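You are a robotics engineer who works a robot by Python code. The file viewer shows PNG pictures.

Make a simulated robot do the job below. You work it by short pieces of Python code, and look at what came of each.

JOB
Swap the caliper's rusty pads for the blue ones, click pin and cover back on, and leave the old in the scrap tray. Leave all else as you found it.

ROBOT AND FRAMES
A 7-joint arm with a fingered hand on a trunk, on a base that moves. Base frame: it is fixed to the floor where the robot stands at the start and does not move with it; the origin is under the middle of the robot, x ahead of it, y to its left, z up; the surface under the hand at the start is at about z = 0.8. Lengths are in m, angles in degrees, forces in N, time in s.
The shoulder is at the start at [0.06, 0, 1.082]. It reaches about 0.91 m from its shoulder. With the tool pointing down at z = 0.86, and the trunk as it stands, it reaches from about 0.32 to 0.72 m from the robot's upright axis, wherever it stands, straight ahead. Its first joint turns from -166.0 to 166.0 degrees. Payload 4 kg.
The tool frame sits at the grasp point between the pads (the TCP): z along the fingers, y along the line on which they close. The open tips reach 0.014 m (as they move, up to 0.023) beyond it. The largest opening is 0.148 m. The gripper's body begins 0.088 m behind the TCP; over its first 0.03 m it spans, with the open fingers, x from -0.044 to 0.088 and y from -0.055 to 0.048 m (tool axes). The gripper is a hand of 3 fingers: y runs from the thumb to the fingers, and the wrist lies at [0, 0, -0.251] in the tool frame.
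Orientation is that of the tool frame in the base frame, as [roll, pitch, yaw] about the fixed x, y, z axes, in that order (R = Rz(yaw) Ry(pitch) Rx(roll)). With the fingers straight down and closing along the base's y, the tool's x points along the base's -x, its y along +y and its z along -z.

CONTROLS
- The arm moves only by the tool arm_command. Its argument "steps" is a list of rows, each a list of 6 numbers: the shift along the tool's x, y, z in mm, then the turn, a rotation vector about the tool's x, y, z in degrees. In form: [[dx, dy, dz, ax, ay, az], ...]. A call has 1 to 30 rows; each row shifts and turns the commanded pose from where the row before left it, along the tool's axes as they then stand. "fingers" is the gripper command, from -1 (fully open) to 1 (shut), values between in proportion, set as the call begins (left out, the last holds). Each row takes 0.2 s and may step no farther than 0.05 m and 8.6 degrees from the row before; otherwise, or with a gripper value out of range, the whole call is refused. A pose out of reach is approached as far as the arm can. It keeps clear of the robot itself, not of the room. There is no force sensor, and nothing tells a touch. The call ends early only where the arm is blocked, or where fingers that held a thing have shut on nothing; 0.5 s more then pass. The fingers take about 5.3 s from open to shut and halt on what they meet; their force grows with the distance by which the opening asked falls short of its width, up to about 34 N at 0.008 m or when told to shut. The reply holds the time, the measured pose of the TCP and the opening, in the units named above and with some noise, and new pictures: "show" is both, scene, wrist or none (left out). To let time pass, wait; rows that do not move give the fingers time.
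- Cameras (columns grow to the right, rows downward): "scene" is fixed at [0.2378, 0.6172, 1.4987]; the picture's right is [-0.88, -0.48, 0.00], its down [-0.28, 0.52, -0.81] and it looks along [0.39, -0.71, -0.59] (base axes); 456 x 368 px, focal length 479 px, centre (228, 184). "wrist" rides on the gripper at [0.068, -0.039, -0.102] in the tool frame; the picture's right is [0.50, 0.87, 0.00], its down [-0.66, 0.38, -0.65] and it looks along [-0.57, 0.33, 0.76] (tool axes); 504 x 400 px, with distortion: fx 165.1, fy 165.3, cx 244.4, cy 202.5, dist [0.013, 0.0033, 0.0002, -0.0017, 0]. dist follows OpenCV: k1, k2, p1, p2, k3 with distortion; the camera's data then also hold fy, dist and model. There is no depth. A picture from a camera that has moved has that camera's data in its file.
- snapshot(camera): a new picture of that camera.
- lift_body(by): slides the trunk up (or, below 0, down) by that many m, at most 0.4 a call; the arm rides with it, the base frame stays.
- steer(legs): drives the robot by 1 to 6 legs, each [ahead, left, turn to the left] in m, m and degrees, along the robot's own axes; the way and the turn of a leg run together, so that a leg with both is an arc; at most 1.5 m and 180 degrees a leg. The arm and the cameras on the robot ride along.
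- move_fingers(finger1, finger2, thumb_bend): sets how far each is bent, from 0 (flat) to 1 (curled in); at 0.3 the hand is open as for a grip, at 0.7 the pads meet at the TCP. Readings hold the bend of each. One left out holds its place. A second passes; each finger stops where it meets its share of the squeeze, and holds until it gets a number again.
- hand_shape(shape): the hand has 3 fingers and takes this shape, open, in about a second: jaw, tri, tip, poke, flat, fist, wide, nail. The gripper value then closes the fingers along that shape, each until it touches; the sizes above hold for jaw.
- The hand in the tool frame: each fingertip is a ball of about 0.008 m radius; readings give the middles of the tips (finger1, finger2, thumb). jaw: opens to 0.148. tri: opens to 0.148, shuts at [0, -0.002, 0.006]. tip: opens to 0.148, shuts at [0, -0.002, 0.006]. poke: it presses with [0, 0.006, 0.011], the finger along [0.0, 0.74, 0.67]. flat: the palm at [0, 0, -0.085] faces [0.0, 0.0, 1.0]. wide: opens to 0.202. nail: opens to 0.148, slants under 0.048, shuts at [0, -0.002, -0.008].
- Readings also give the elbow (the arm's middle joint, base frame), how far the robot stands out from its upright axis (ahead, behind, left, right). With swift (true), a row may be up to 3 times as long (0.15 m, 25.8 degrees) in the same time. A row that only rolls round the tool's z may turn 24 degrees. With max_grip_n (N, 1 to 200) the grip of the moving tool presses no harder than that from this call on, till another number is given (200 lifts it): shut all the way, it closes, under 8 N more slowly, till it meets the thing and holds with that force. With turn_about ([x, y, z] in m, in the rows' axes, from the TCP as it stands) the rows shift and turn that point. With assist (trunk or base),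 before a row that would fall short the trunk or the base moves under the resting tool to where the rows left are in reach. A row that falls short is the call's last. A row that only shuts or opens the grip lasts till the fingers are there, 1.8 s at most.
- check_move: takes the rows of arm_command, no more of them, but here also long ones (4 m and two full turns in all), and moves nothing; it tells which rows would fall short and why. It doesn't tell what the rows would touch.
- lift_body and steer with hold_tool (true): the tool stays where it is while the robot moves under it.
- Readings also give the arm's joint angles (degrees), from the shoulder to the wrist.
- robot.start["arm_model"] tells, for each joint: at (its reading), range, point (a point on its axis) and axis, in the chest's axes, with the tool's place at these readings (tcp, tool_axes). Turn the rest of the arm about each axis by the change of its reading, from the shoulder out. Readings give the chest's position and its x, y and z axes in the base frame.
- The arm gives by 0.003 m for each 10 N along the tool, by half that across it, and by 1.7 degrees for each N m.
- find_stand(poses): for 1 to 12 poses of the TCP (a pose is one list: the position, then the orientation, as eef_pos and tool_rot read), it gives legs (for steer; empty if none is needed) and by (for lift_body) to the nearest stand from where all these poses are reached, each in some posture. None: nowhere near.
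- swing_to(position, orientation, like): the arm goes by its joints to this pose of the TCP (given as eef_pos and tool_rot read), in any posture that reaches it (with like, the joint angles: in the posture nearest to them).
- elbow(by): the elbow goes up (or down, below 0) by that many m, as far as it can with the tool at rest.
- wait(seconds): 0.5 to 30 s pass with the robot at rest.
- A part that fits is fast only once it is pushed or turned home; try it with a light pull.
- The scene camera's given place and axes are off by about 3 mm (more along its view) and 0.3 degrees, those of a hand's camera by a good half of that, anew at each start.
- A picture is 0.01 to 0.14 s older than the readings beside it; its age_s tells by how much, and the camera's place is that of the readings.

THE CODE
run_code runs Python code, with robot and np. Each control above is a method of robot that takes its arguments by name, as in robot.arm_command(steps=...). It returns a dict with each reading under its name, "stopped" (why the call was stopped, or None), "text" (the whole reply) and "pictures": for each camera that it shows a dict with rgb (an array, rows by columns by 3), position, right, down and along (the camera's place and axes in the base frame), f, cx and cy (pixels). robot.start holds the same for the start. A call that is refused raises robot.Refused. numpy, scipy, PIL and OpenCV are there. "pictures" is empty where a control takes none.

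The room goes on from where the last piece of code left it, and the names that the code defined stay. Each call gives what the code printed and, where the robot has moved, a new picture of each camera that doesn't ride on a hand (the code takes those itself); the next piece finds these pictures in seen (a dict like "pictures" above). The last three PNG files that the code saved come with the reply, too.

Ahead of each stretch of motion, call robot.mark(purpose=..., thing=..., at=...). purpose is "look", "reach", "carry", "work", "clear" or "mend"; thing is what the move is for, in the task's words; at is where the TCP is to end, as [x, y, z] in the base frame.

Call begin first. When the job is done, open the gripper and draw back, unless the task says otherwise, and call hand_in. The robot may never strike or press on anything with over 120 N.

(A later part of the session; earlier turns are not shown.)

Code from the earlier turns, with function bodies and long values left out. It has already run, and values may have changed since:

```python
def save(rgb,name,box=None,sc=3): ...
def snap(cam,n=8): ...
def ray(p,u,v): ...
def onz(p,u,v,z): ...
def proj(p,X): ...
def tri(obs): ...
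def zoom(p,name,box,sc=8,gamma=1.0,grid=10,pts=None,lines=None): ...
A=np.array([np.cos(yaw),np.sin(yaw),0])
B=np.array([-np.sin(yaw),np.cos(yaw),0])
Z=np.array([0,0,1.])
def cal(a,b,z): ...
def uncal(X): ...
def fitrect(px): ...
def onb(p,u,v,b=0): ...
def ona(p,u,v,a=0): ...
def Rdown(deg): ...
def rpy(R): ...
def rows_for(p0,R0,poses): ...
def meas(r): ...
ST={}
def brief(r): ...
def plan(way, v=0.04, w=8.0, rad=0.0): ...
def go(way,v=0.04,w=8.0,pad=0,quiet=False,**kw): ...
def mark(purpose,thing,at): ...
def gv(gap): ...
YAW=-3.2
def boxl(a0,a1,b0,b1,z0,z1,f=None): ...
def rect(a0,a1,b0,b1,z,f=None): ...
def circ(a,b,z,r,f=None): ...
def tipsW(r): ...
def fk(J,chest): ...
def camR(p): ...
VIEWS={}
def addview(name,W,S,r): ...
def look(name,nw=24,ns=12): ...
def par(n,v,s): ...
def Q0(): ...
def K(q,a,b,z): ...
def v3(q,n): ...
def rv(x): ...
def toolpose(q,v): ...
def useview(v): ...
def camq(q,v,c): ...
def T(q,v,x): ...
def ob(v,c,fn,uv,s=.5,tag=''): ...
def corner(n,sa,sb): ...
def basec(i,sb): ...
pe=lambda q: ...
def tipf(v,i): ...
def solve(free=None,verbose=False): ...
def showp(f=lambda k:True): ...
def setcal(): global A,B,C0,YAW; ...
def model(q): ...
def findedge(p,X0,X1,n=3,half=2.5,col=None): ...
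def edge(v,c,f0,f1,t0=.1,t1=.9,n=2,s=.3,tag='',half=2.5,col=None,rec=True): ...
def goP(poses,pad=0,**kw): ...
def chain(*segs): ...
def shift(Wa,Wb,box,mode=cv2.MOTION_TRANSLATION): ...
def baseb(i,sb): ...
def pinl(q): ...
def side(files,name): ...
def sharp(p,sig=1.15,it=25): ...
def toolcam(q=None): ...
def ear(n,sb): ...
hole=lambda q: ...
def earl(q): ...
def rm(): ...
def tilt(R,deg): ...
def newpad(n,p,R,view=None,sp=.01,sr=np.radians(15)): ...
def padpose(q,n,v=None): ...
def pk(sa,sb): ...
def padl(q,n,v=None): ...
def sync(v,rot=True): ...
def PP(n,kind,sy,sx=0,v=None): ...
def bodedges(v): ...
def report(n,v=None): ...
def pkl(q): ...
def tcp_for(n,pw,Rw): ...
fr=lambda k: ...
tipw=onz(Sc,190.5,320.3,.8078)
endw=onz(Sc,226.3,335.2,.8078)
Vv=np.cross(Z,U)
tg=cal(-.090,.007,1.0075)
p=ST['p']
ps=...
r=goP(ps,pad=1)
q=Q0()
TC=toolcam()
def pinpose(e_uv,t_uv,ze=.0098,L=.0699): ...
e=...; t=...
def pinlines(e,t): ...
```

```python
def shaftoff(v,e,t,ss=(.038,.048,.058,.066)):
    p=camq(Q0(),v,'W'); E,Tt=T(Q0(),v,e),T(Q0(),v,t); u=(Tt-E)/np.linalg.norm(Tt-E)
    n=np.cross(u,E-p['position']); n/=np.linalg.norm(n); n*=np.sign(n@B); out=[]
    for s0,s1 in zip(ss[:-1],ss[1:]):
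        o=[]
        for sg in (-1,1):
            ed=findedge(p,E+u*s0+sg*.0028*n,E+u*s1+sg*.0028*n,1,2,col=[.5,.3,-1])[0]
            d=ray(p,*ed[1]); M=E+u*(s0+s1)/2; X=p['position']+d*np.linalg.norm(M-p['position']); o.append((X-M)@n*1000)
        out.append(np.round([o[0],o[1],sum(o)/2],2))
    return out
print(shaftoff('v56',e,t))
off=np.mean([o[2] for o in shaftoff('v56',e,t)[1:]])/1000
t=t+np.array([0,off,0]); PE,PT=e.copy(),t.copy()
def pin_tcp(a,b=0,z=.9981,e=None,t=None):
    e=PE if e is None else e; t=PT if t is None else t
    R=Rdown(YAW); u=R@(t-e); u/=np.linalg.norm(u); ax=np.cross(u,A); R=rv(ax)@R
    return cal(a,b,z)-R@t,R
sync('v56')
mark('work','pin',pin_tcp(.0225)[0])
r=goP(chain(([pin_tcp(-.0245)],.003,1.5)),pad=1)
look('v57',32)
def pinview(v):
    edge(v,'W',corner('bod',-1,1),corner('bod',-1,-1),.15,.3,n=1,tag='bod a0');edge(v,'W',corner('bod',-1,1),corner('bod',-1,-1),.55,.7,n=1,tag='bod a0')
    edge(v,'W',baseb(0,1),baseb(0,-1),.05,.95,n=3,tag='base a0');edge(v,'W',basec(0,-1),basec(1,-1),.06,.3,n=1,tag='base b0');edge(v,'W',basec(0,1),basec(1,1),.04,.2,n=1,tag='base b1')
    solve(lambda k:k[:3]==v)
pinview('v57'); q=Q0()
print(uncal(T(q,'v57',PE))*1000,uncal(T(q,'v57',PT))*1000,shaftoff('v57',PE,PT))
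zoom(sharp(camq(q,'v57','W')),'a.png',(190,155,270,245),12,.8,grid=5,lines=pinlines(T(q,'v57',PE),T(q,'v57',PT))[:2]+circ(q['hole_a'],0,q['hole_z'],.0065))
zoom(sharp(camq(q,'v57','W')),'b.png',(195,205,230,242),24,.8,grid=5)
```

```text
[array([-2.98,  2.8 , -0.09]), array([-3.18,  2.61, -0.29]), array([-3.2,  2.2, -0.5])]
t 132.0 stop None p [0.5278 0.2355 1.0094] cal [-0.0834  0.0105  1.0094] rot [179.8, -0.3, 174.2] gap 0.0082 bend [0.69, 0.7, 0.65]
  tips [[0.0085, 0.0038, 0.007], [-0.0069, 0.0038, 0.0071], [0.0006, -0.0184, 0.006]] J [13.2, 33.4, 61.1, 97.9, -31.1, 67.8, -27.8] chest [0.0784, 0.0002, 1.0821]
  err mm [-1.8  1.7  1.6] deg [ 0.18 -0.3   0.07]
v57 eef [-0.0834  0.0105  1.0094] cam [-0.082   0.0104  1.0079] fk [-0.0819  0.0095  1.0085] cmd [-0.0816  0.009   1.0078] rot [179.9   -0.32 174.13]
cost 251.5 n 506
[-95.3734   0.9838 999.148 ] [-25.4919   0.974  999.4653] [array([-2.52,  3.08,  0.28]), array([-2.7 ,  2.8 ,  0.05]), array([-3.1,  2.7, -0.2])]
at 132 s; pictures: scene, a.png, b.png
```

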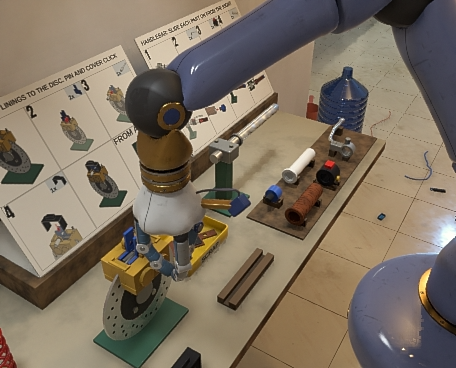

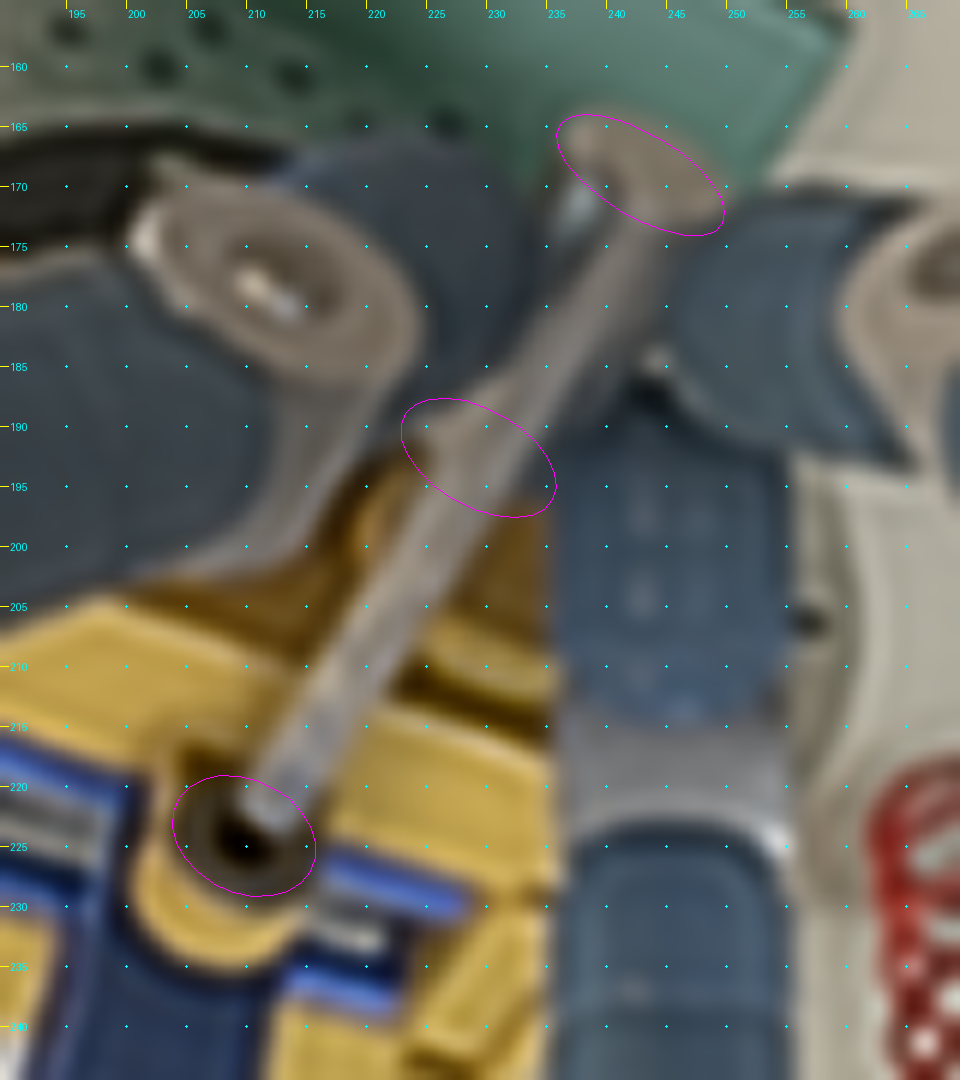

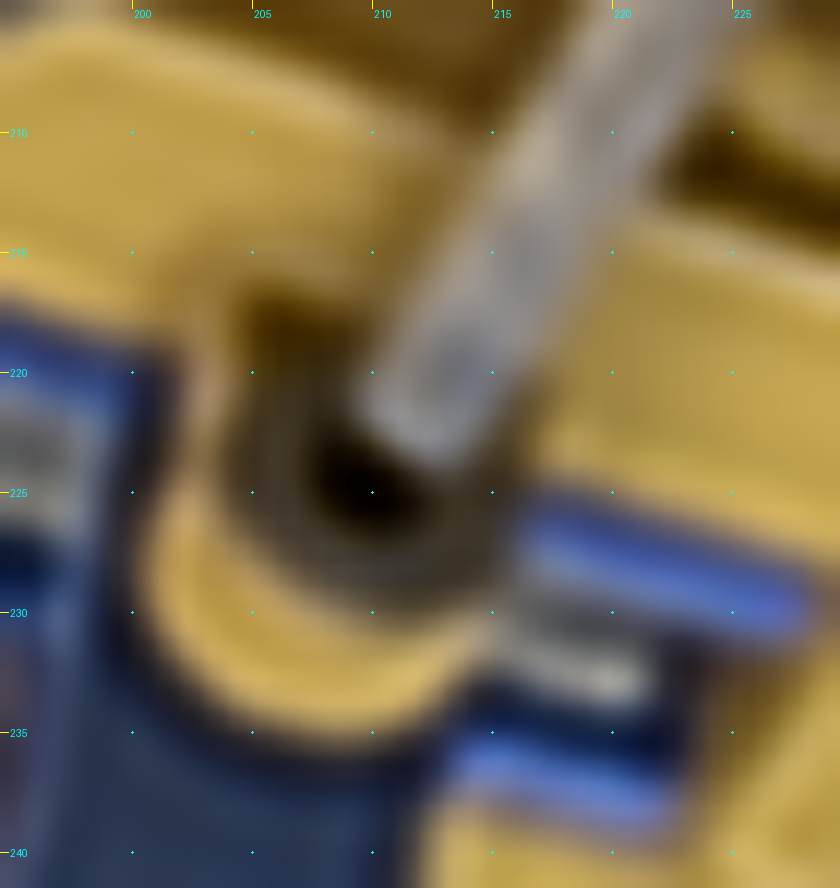

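```python
r=goP([(ST['p']+.002*A-.0010*B-.0011*Z,ST['R'])],pad=1)
look('v58',32); pinview('v58'); q=Q0()
print(uncal(T(q,'v58',PE))*1000,uncal(T(q,'v58',PT))*1000,shaftoff('v58',PE,PT))
print('scene shift',shift(VIEWS['v57']['S'],VIEWS['v58']['S'],(138,185,195,235)), proj(camq(q,'v58','S'),T(q,'v58',[0,0,-.11]))-proj(camq(q,'v57','S'),T(q,'v57',[0,0,-.11])))
zoom(sharp(camq(q,'v58','W')),'b.png',(195,205,230,242),24,.8,grid=5,pts=[hole(q),T(q,'v58',PT)])
```

```text
t 132.6 stop None p [0.5306 0.2337 1.0076] cal [-0.0805  0.0089  1.0076] rot [179.8, -0.3, 174.2] gap 0.0082 bend [0.69, 0.7, 0.65]
  tips [[0.0085, 0.0038, 0.007], [-0.0069, 0.0038, 0.0071], [0.0006, -0.0184, 0.006]] J [13.3, 33.6, 61.0, 97.7, -31.2, 67.9, -28.1] chest [0.0786, 0.0001, 1.0821]
  err mm [-0.9  1.   0.9] deg [ 0.18 -0.3   0.07]
v58 eef [-0.0805  0.0089  1.0076] cam [-0.0795  0.0085  1.0071] fk [-0.0801  0.0081  1.008 ] cmd [-0.0796  0.008   1.0067] rot [179.86  -0.35 174.12]
cost 252.7 n 513
[-92.6615  -0.5224 997.9747] [-22.7798  -0.5354 998.2428] [array([-2.52,  3.08,  0.28]), array([-2.61,  2.7 ,  0.05]), array([-3.  ,  2.9 , -0.05])]
scene shift (array([-0.8 , -0.73]), 0.983) [[-0.9069 -0.6847]]
at 133 s; pictures: scene, b.png
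```

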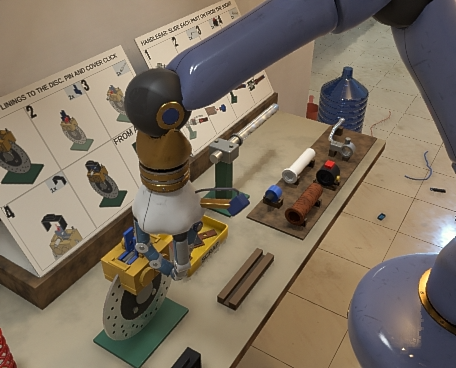

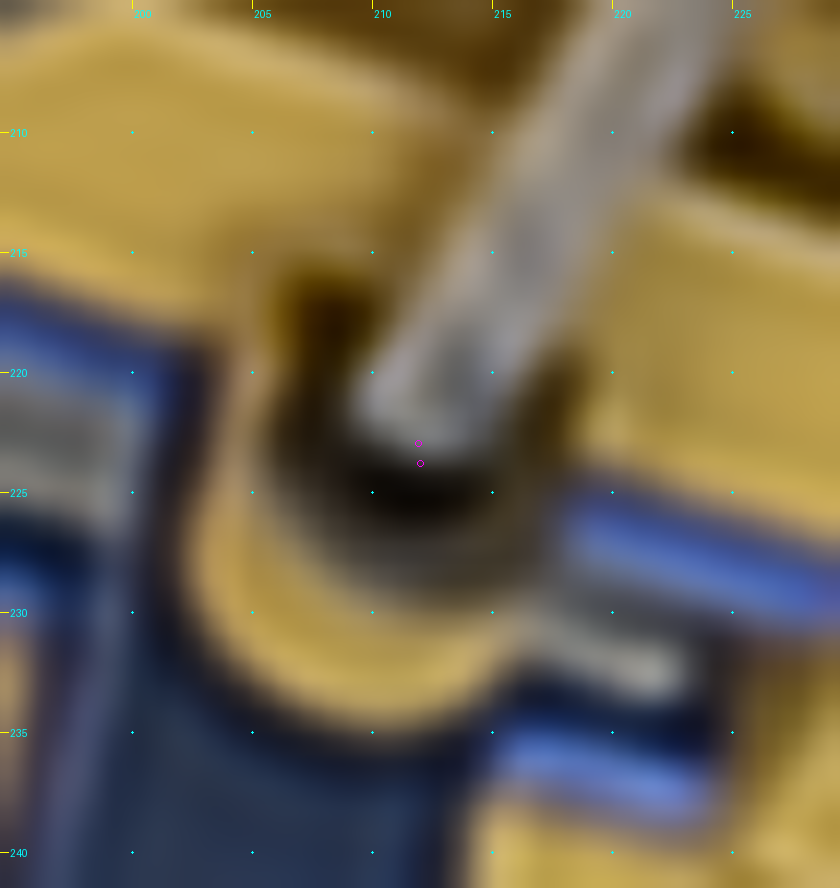

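```python
def pinstep(v,d,step=.002,ref='v58'):
    r=goP(chain(([(ST['p']+d,None)],step)))
    look(v,24); pinview(v); q=Q0()
    print(uncal(T(q,v,PE))*1000,uncal(T(q,v,PT))*1000,'head shift',shift(VIEWS[ref]['W'],VIEWS[v]['W'],(233,166,250,188)))
    zoom(sharp(camq(q,v,'W')),'a.png',(190,155,270,245),11,.8,grid=5,lines=pinlines(T(q,v,PE),T(q,v,PT))[:3])
    zoom(camq(q,v,'S'),'b.png',(110,220,190,290),11,0.7)
pinstep('v59',.007*A+.0003*B)
```

```text
t 133.8 stop None p [0.5361 0.2349 1.0074] cal [-0.0751  0.0104  1.0074] rot [179.8, -0.3, 174.2] gap 0.0082 bend [0.69, 0.7, 0.65]
  tips [[0.0085, 0.0038, 0.007], [-0.0069, 0.0038, 0.0071], [0.0006, -0.0184, 0.006]] J [12.7, 34.3, 60.5, 96.4, -31.6, 68.4, -28.4] chest [0.0785, 0.0, 1.0821]
  err mm [-2.4  2.3  0.7] deg [ 0.18 -0.3   0.07]
v59 eef [-0.0751  0.0104  1.0074] cam [-0.0745  0.0091  1.0089] fk [-0.074   0.0094  1.0085] cmd [-0.0726  0.0083  1.0067] rot [179.92  -0.31 174.1 ]
cost 255.6 n 520
[-87.4808   0.2122 998.496 ] [-17.5994   0.1751 998.8347] head shift (array([-0.19,  0.13]), 0.969)
at 134 s; pictures: scene, a.png, b.png
```

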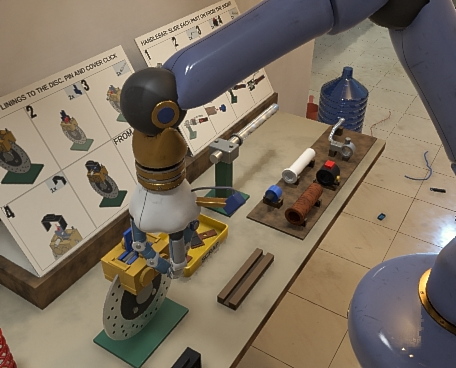

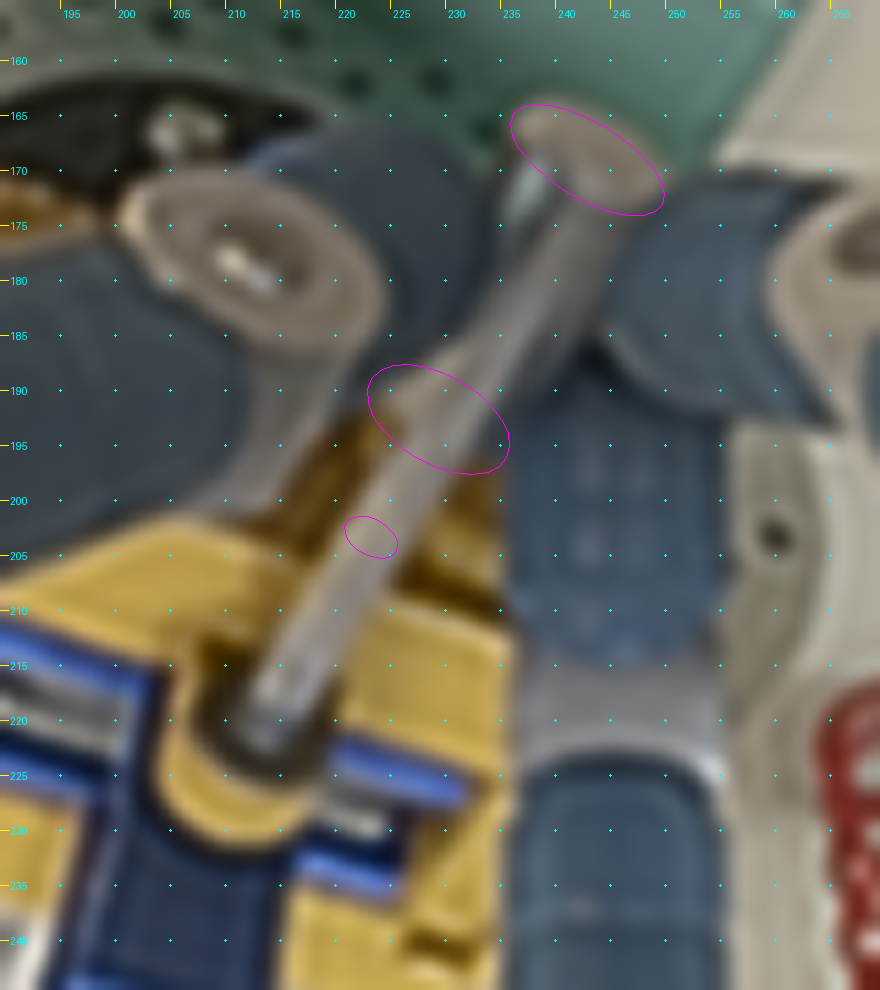

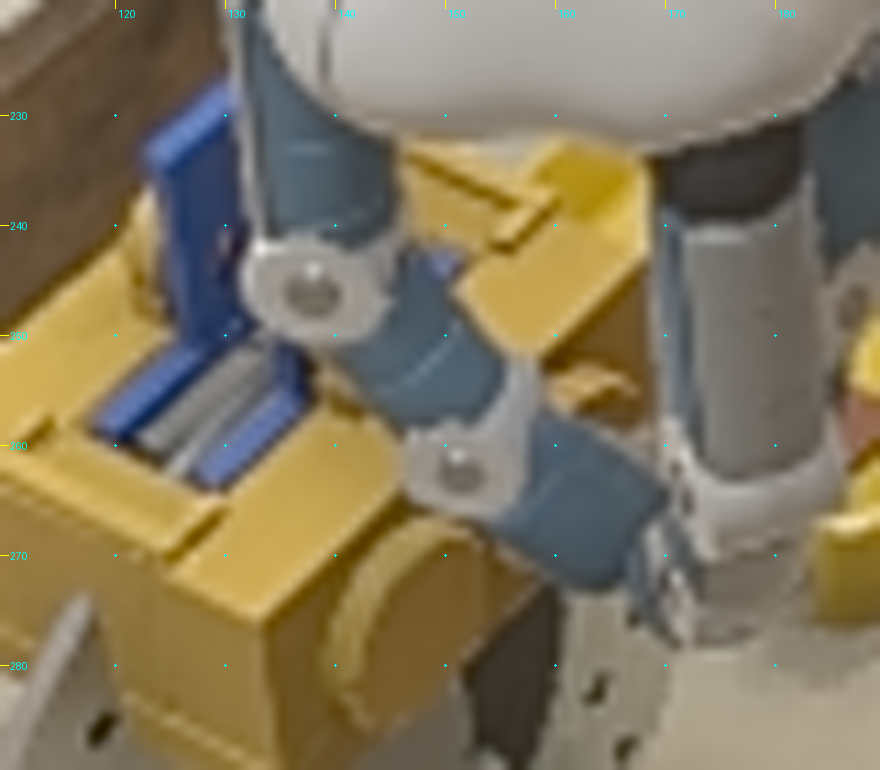

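```python
pinstep('v60',.016*A-.0003*B-.0007*Z,.0025)
```

```text
t 135.5 stop None p [0.5503 0.2335 1.0084] cal [-0.0609  0.0099  1.0084] rot [-180.0, -0.4, 174.1] gap 0.0088 bend [0.69, 0.7, 0.65]
  tips [[0.0077, 0.0022, 0.008], [-0.0061, 0.0034, 0.006], [-0.0004, -0.0187, 0.006]] J [11.5, 36.2, 59.3, 93.2, -32.3, 70.0, -29.5] chest [0.0793, 0.0008, 1.0825]
  err mm [-4.2  2.2  2.4] deg [-0.01 -0.18 -0.03]
v60 eef [-0.0609  0.0099  1.0084] cam [-0.0597  0.0096  1.0088] fk [-0.0602  0.0097  1.0081] cmd [-0.0566  0.008   1.006 ] rot [179.94  -0.41 174.08]
no edge v60 W bod a0
cost 256.4 n 526
[-73.4902   0.4832 998.5919] [ -3.6083   0.4234 998.7882] head shift (array([-0.27, -0.93]), 0.964)
at 136 s; pictures: scene, a.png, b.png
```

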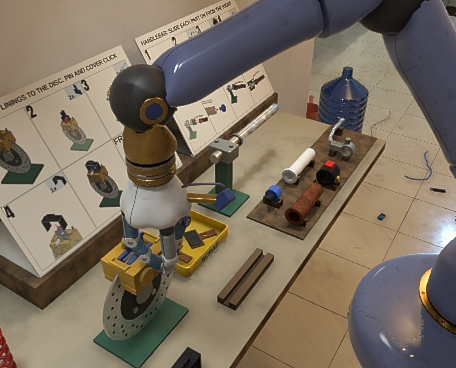

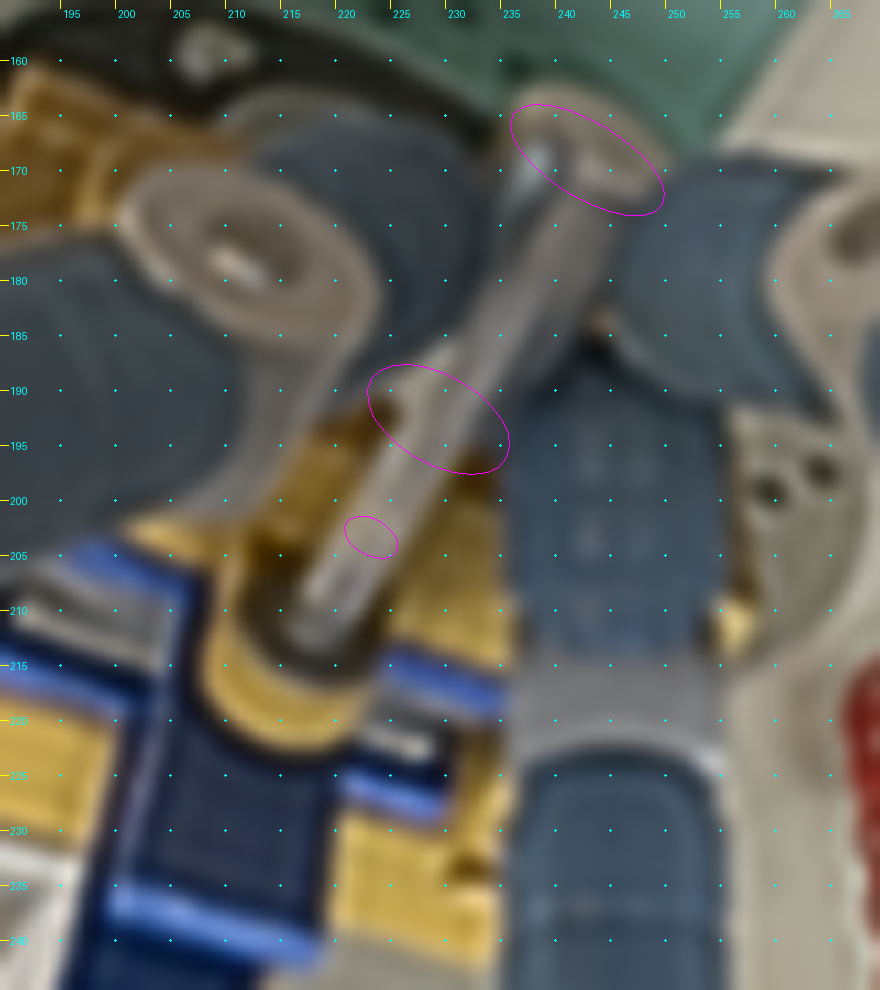

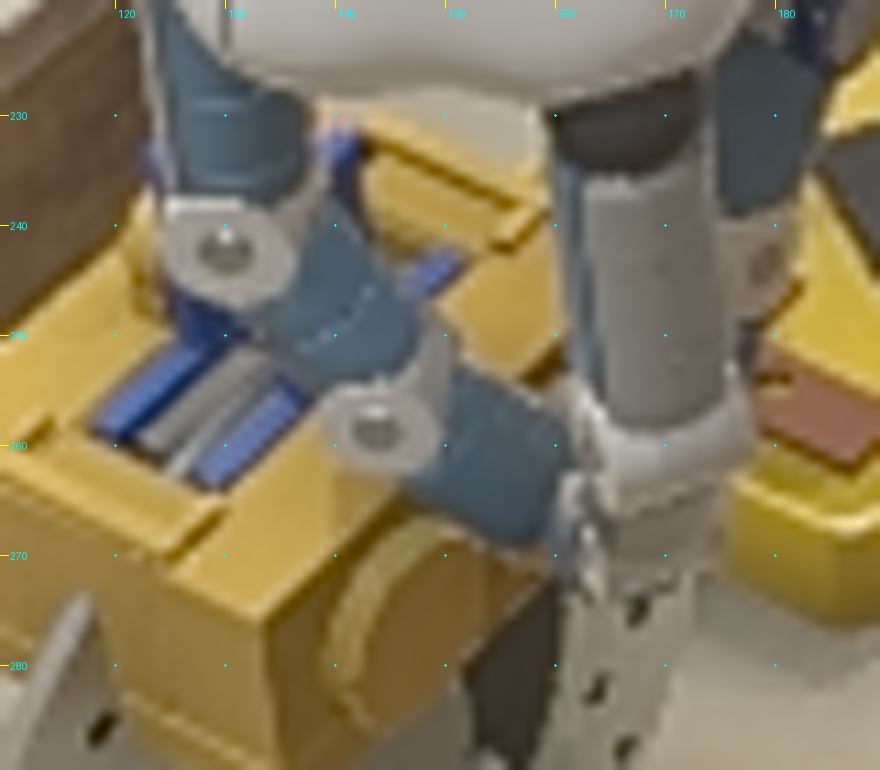

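```python
q=Q0()
print('near ear',[uncal(onz(camq(q,'v60','W'),*uv,q['e_z']))*1000 for uv in [(199.3,236),(218.7,241.7)]])
print('rot check', [VIEWS[v]['r']['joint angles'] for v in ('v58','v59','v60')])
pinstep('v61',.009*A-.0002*B-.0005*Z,.0025,ref='v60')
```

```text
near ear [array([  -9.037 ,   -9.6132, 1022.8083]), array([  -9.0479,    8.6276, 1022.8083])]
rot check [[13.3, 33.6, 61.0, 97.7, -31.2, 67.9, -28.1], [12.7, 34.3, 60.5, 96.4, -31.6, 68.4, -28.4], [11.5, 36.2, 59.3, 93.2, -32.3, 70.0, -29.5]]
t 136.9 stop None p [0.5601 0.2321 1.009 ] cal [-0.051   0.0091  1.009 ] rot [-180.0, -0.5, 174.0] gap 0.0093 bend [0.68, 0.71, 0.65]
  tips [[0.0105, 0.0032, 0.0088], [-0.0036, 0.003, 0.0057], [-0.0004, -0.0187, 0.006]] J [11.0, 37.2, 58.6, 91.3, -32.7, 70.9, -30.2] chest [0.0789, 0.0009, 1.0825]
  err mm [-3.4  1.5  3.5] deg [ 0.   -0.08 -0.13]
v61 eef [-0.051   0.0091  1.009 ] cam [-0.0528  0.0092  1.0101] fk [-0.051   0.0084  1.0084] cmd [-0.0476  0.0078  1.0055] rot [179.98  -0.53 174.02]
no edge v61 W bod a0
cost 262.3 n 532
[-65.3566  -0.1621 999.3712] [  4.5255  -0.2961 999.4325] head shift (array([ 0.24, -0.84]), 0.908)
at 137 s; pictures: scene, a.png, b.png
```

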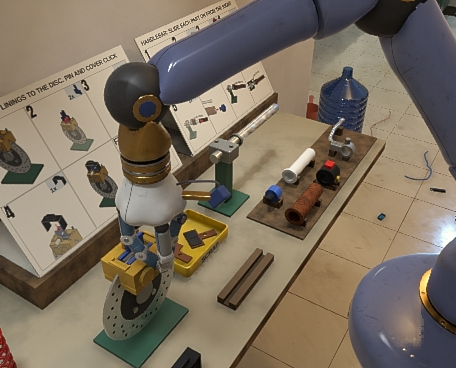

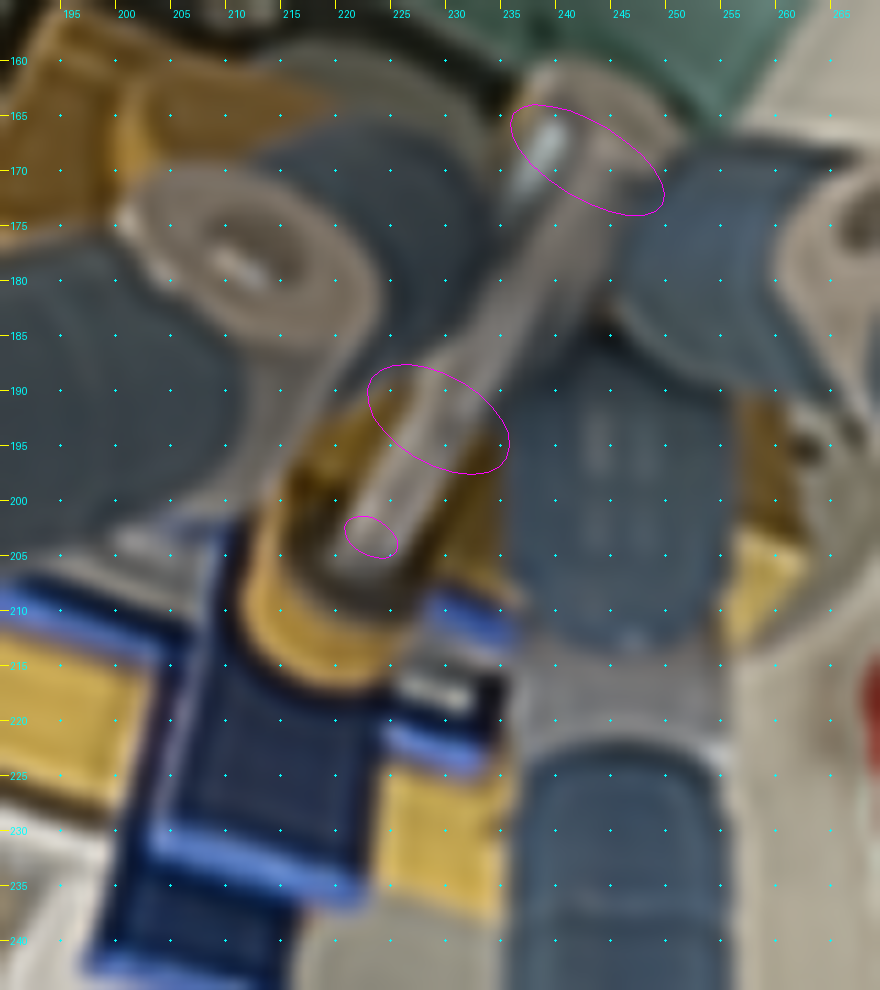

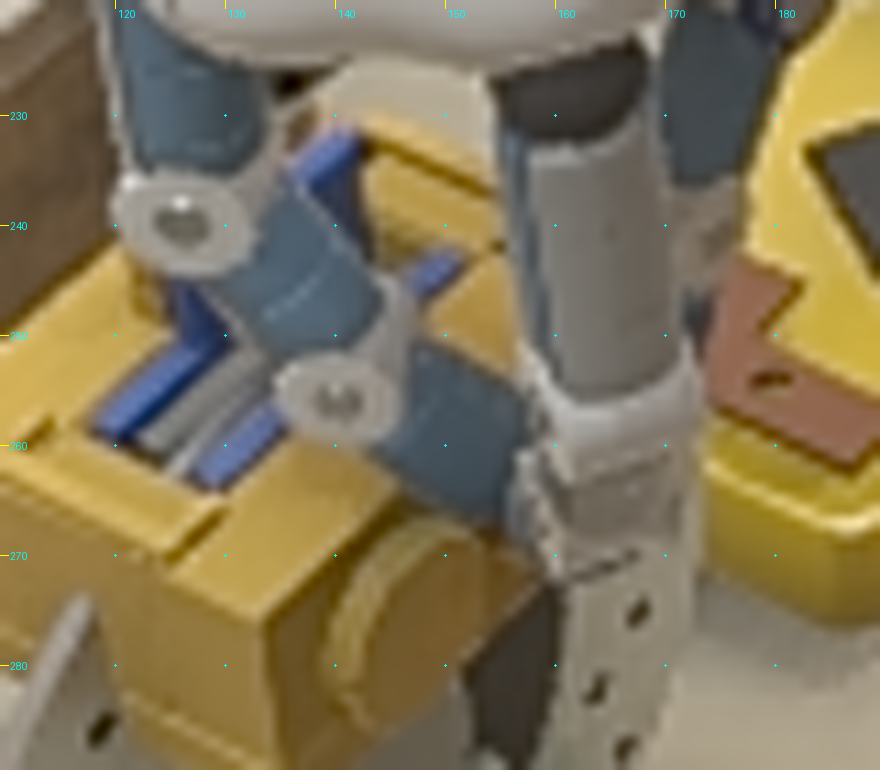

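```python
pinstep('v62',.011*A+.0003*Z,.0025,ref='v61')
q=Q0()
```

```text
t 138.5 stop None p [0.5736 0.2303 1.0085] cal [-0.0374  0.0081  1.0085] rot [180.0, -0.2, 174.1] gap 0.0076 bend [0.69, 0.7, 0.65]
  tips [[0.0074, 0.0062, 0.0054], [-0.0069, 0.004, 0.0064], [-0.0002, -0.0152, 0.0053]] J [10.2, 38.6, 57.7, 88.7, -33.5, 71.7, -31.4] chest [0.0804, -0.0002, 1.0821]
  err mm [-0.8  0.4  2.7] deg [-0.03 -0.37 -0.03]
v62 eef [-0.0374  0.0081  1.0085] cam [-0.0359  0.0085  1.0085] fk [-0.0374  0.0082  1.0083] cmd [-0.0366  0.0078  1.0058] rot [179.97  -0.25 174.11]
no edge v62 W bod a0
no edge v62 W bod a0
cost 261.3 n 537
[-49.7302  -1.0969 998.6337] [ 20.151   -1.1224 999.0192] head shift (array([1.  , 2.17]), 0.776)
at 138 s; pictures: scene, a.png, b.png
```

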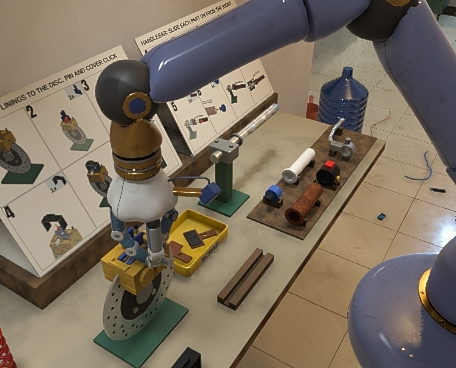

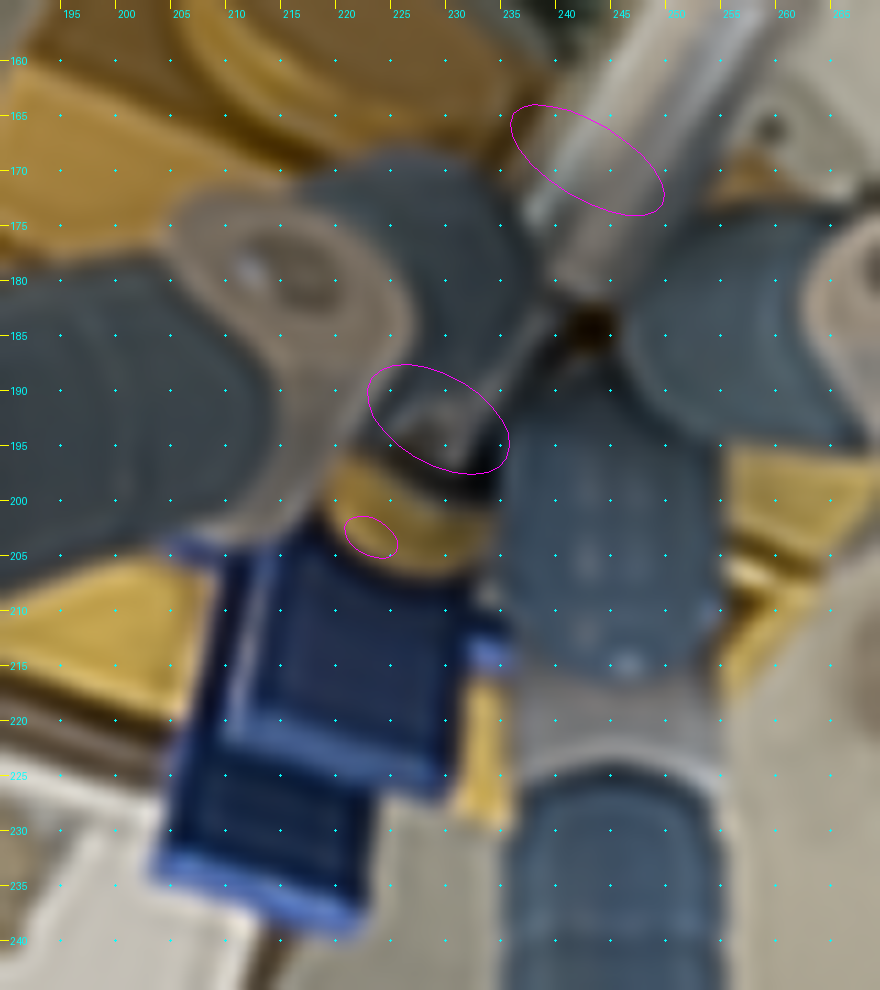

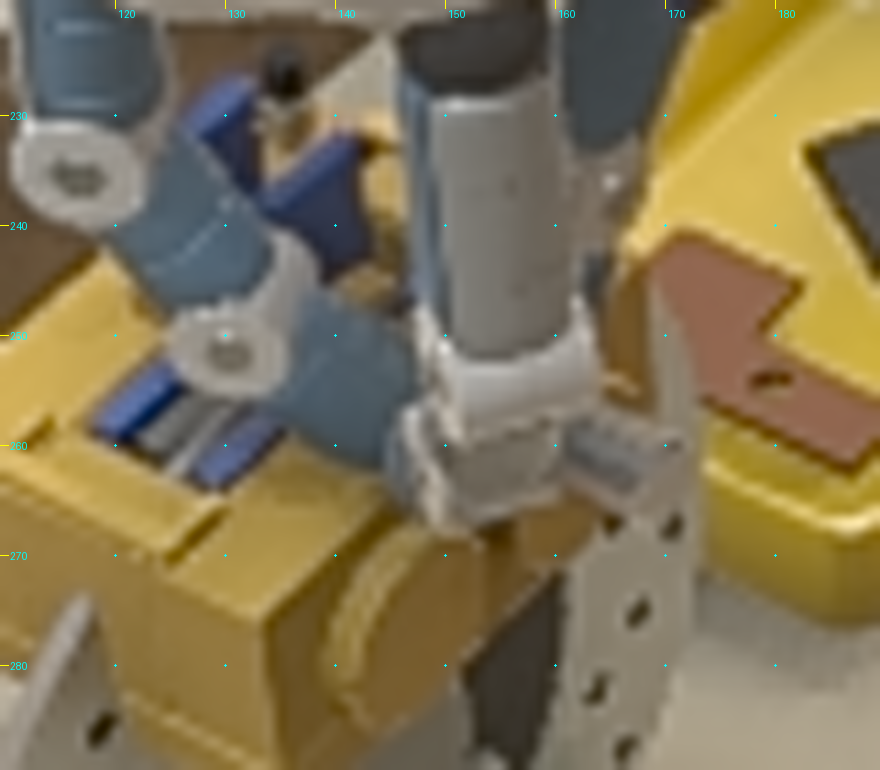

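```python
zoom(sharp(camq(q,'v62','W')),'a.png',(205,125,285,215),11,.8,grid=5,lines=[[cal(-.07,0,.9982),cal(0,0,.9982)]])
zoom(camq(q,'v62','S'),'b.png',(140,240,180,280),22,0.8,grid=5,lines=[[cal(-.07,0,.9982),cal(0,0,.9982)]])
for n,uvs in [('near',[(210.7,221),(230.7,227.2)]),('far',[(203.3,233.3),(222.3,239.3)])]: print(n,[uncal(onz(camq(q,'v62','W'),*uv,q['e_z']))*1000 for uv in uvs])
```

```text
near [array([  -7.8331,   -8.8223, 1022.8083]), array([  -8.3297,    8.6541, 1022.8083])]
far [array([   9.7878,   -9.1628, 1022.8083]), array([  10.1218,    8.7362, 1022.8083])]
at 138 s; pictures: a.png, b.png
```

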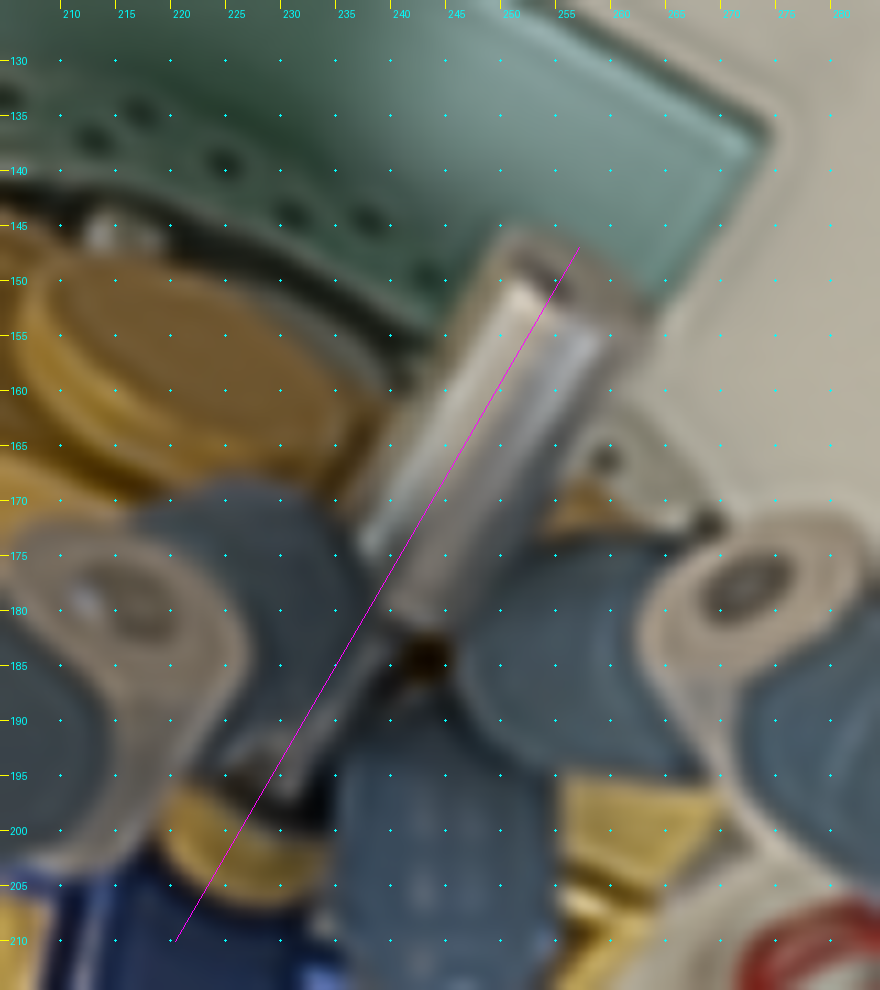

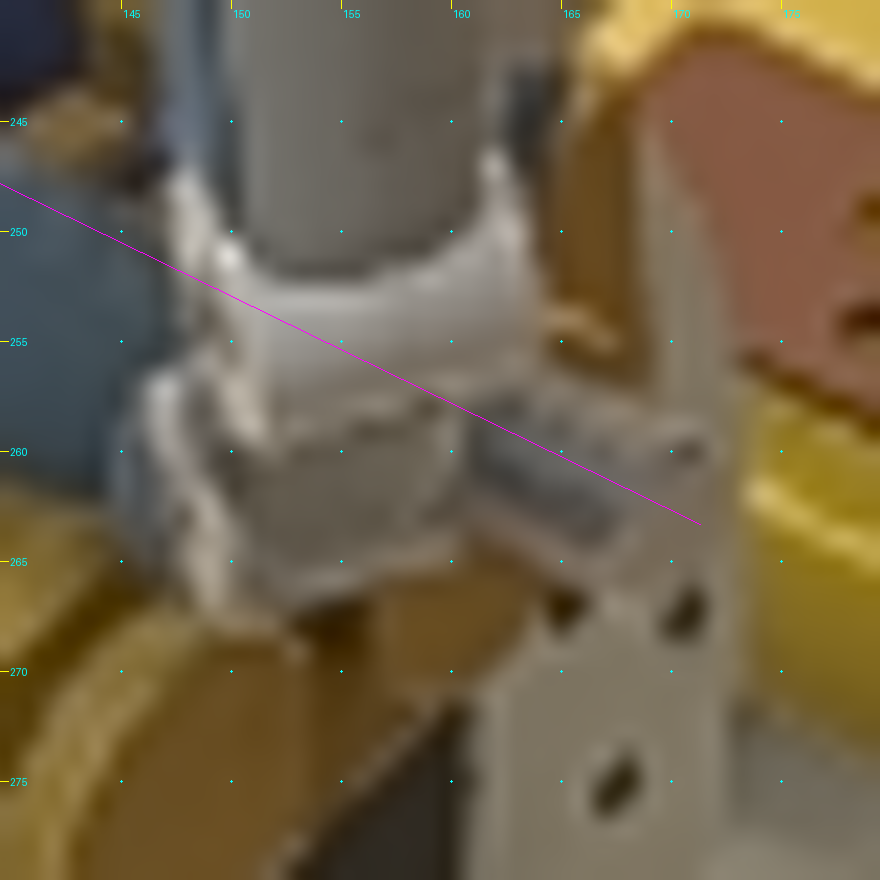

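```python
X,e_=tri([(camq(q,'v62','W'),256.3,151.3),(camq(q,'v62','S'),169,263)]); print(uncal(X)*1000,e_)
mark('mend','pin',cal(-.056,0,1.004))
r=robot.move_fingers(finger1=.625,finger2=.625,thumb_bend=.60); brief(r)
look('v63',32,16)
edge('v63','W',corner('bod',-1,1),corner('bod',-1,-1),.04,.2,n=1,tag='bod a0');edge('v63','W',corner('bod',-1,1),corner('bod',-1,-1),.8,.97,n=1,tag='bod a0')
edge('v63','W',corner('bod',-1,1),corner('bod',1,1),.04,.3,n=1,tag='bod b1',col=[1,0,-1]);edge('v63','W',corner('bod',-1,-1),corner('bod',1,-1),.02,.12,n=1,tag='bod b0',col=[1,0,-1])
edge('v63','W',baseb(0,1),baseb(0,-1),.05,.95,n=3,tag='base a0');edge('v63','W',basec(0,-1),basec(1,-1),.06,.3,n=1,tag='base b0')
solve(lambda k:k[:3]=='v63'); q=Q0()
zoom(sharp(camq(q,'v63','W')),'a.png',(195,135,285,245),10,.8,grid=5,lines=[[cal(-.07,0,.9982),cal(0,0,.9982)]]+earl(q))
zoom(camq(q,'v63','S'),'b.png',(115,220,180,280),16,0.8,grid=5,lines=[[cal(-.07,0,.9982),cal(0,0,.9982)]])
```

```text
[-66.7787   1.132  998.0113] [array([-0. ,  0.1]), array([0.1, 0. ])]
t 139.4 stop None p [0.5726 0.232  1.0078] cal [-0.0385  0.0098  1.0078] rot [180.0, -0.3, 174.1] gap 0.0262 bend [0.63, 0.63, 0.59]
  tips [[0.0197, 0.0109, 0.0048], [-0.0186, 0.0105, 0.006], [-0.0003, -0.0263, 0.0053]] J [10.2, 38.6, 57.7, 88.8, -33.5, 71.7, -31.3] chest [0.0802, -0.0, 1.0821]
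  err mm [-1.8  2.1  2. ] deg [-0.02 -0.27 -0.03]
v63 eef [-0.0385  0.0098  1.0078] cam [-0.038   0.0088  1.0079] fk [-0.038   0.0081  1.0078] cmd [-0.0366  0.0078  1.0058] rot [179.93  -0.34 174.05]
cost 267.6 n 545
at 139 s; pictures: scene, a.png, b.png
```

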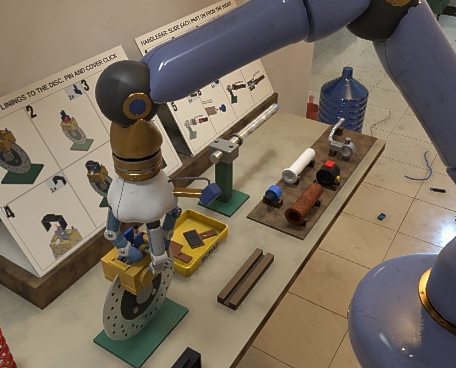

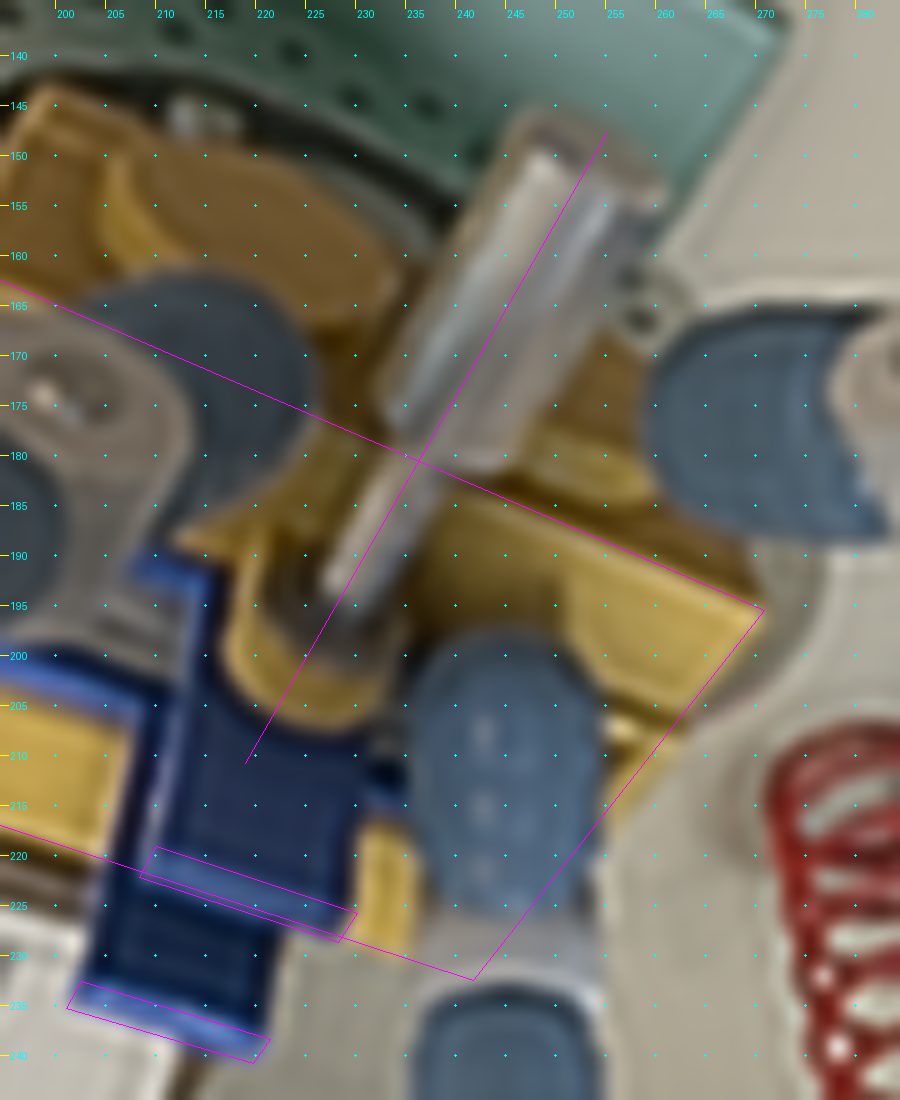

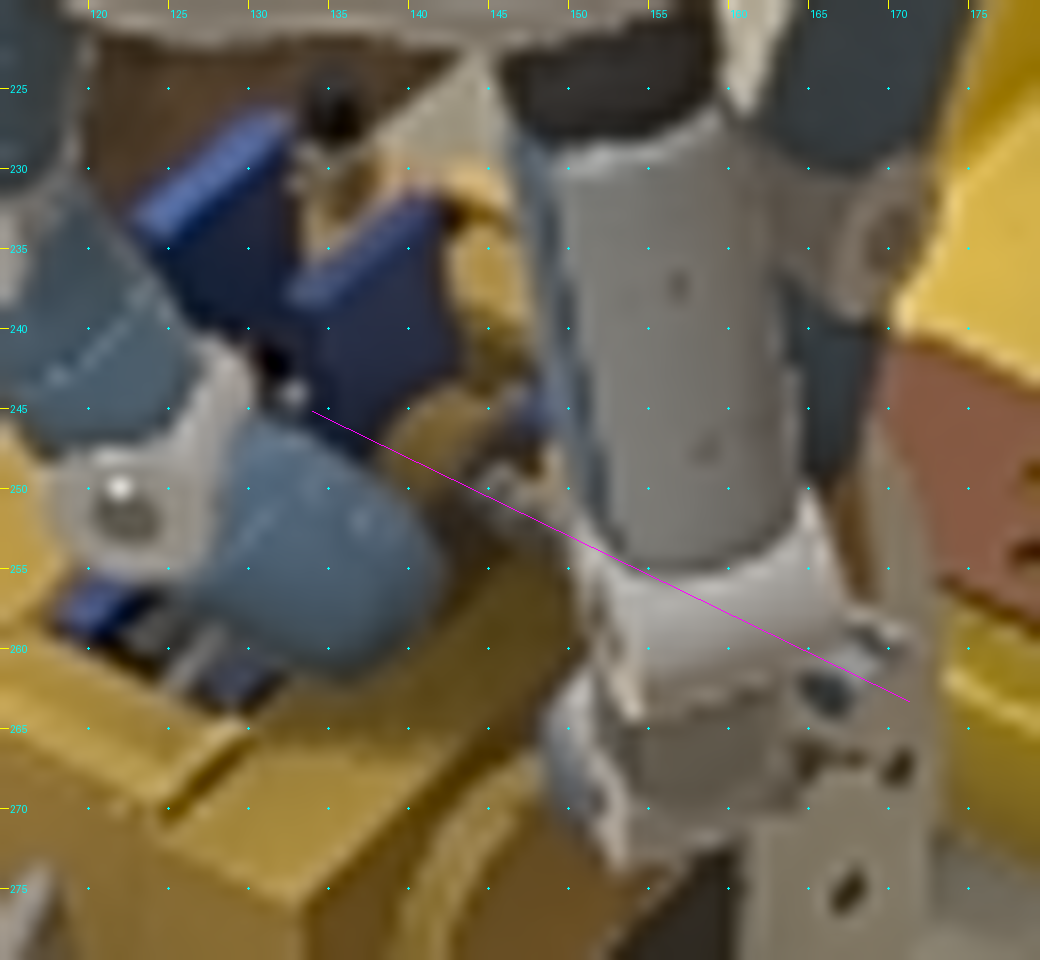

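```python
X,e_=tri([(camq(q,'v63','W'),253.3,150.7),(camq(q,'v63','S'),169.3,263)]); print(uncal(X)*1000,e_)
sync('v63',False)
F1=np.array(r['fingertips'][0]); RP=tilt(Rdown(YAW+30),8)
def push_tcp(a,b=.0004,z=.9973): return cal(a,b,z)-RP@F1
ps=chain(([(cal(-.057,.0075,1.007),tilt(Rdown(YAW+3),2)),(push_tcp(-.081),RP)],.008,7))
r=goP(ps,max_grip_n=200)
look('v64',24,16)
def edges30(v):
    edge(v,'W',corner('bod',-1,1),corner('bod',-1,-1),.75,.97,n=2,tag='bod a0')
    edge(v,'W',baseb(0,1),baseb(0,-1),.4,.95,n=3,tag='base a0');edge(v,'W',basec(0,-1),basec(1,-1),.06,.3,n=1,tag='base b0')
    edge(v,'W',corner('bod',-1,-1),corner('bod',1,-1),.03,.25,n=1,tag='bod b0')
    solve(lambda k:k[:3]==v)
edges30('v64'); q=Q0()
print([uncal(T(q,'v64',t))*1000 for t in r['fingertips']])
tw=[T(q,'v64',t) for t in r['fingertips']]
zoom(sharp(camq(q,'v64','W')),'a.png',(175,130,295,235),9,.8,lines=[[cal(-.08,0,.9982),cal(0,0,.9982)]]+earl(q),pts=tw)
zoom(camq(q,'v64','S'),'b.png',(115,215,195,285),13,0.8,lines=[[cal(-.08,0,.9982),cal(0,0,.9982)]],pts=tw)
```

```text
[-66.7616   0.2145 997.0834] [array([-0.1,  0.4]), array([0.2, 0.1])]
t 141.4 stop None p [0.5521 0.2258 1.0044] cal [-0.0586  0.0023  1.0044] rot [-175.9, 6.6, -153.1] gap 0.0267 bend [0.63, 0.62, 0.6]
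  tips [[0.0189, 0.0114, 0.0059], [-0.0193, 0.0108, 0.0058], [-0.0003, -0.0263, 0.0053]] J [17.4, 34.3, 66.4, 101.9, -42.0, 63.7, -53.9] chest [0.0802, 0.0001, 1.0823]
  err mm [ 0.9  1.5 -0.8] deg [-0.22  0.25  0.1 ]
v64 eef [-0.0586  0.0023  1.0044] cam [-0.0592  0.0011  1.0043] fk [-0.0598  0.002   1.0041] cmd [-0.0594  0.0008  1.0052] rot [-175.87    6.71 -153.08]
cost 268.4 n 552
[array([-80.0943,   1.6654, 995.5376]), array([ -47.0753,   20.3279, 1000.1273]), array([ -44.9849,  -21.2945, 1001.0568])]
at 141 s; pictures: scene, a.png, b.png
```

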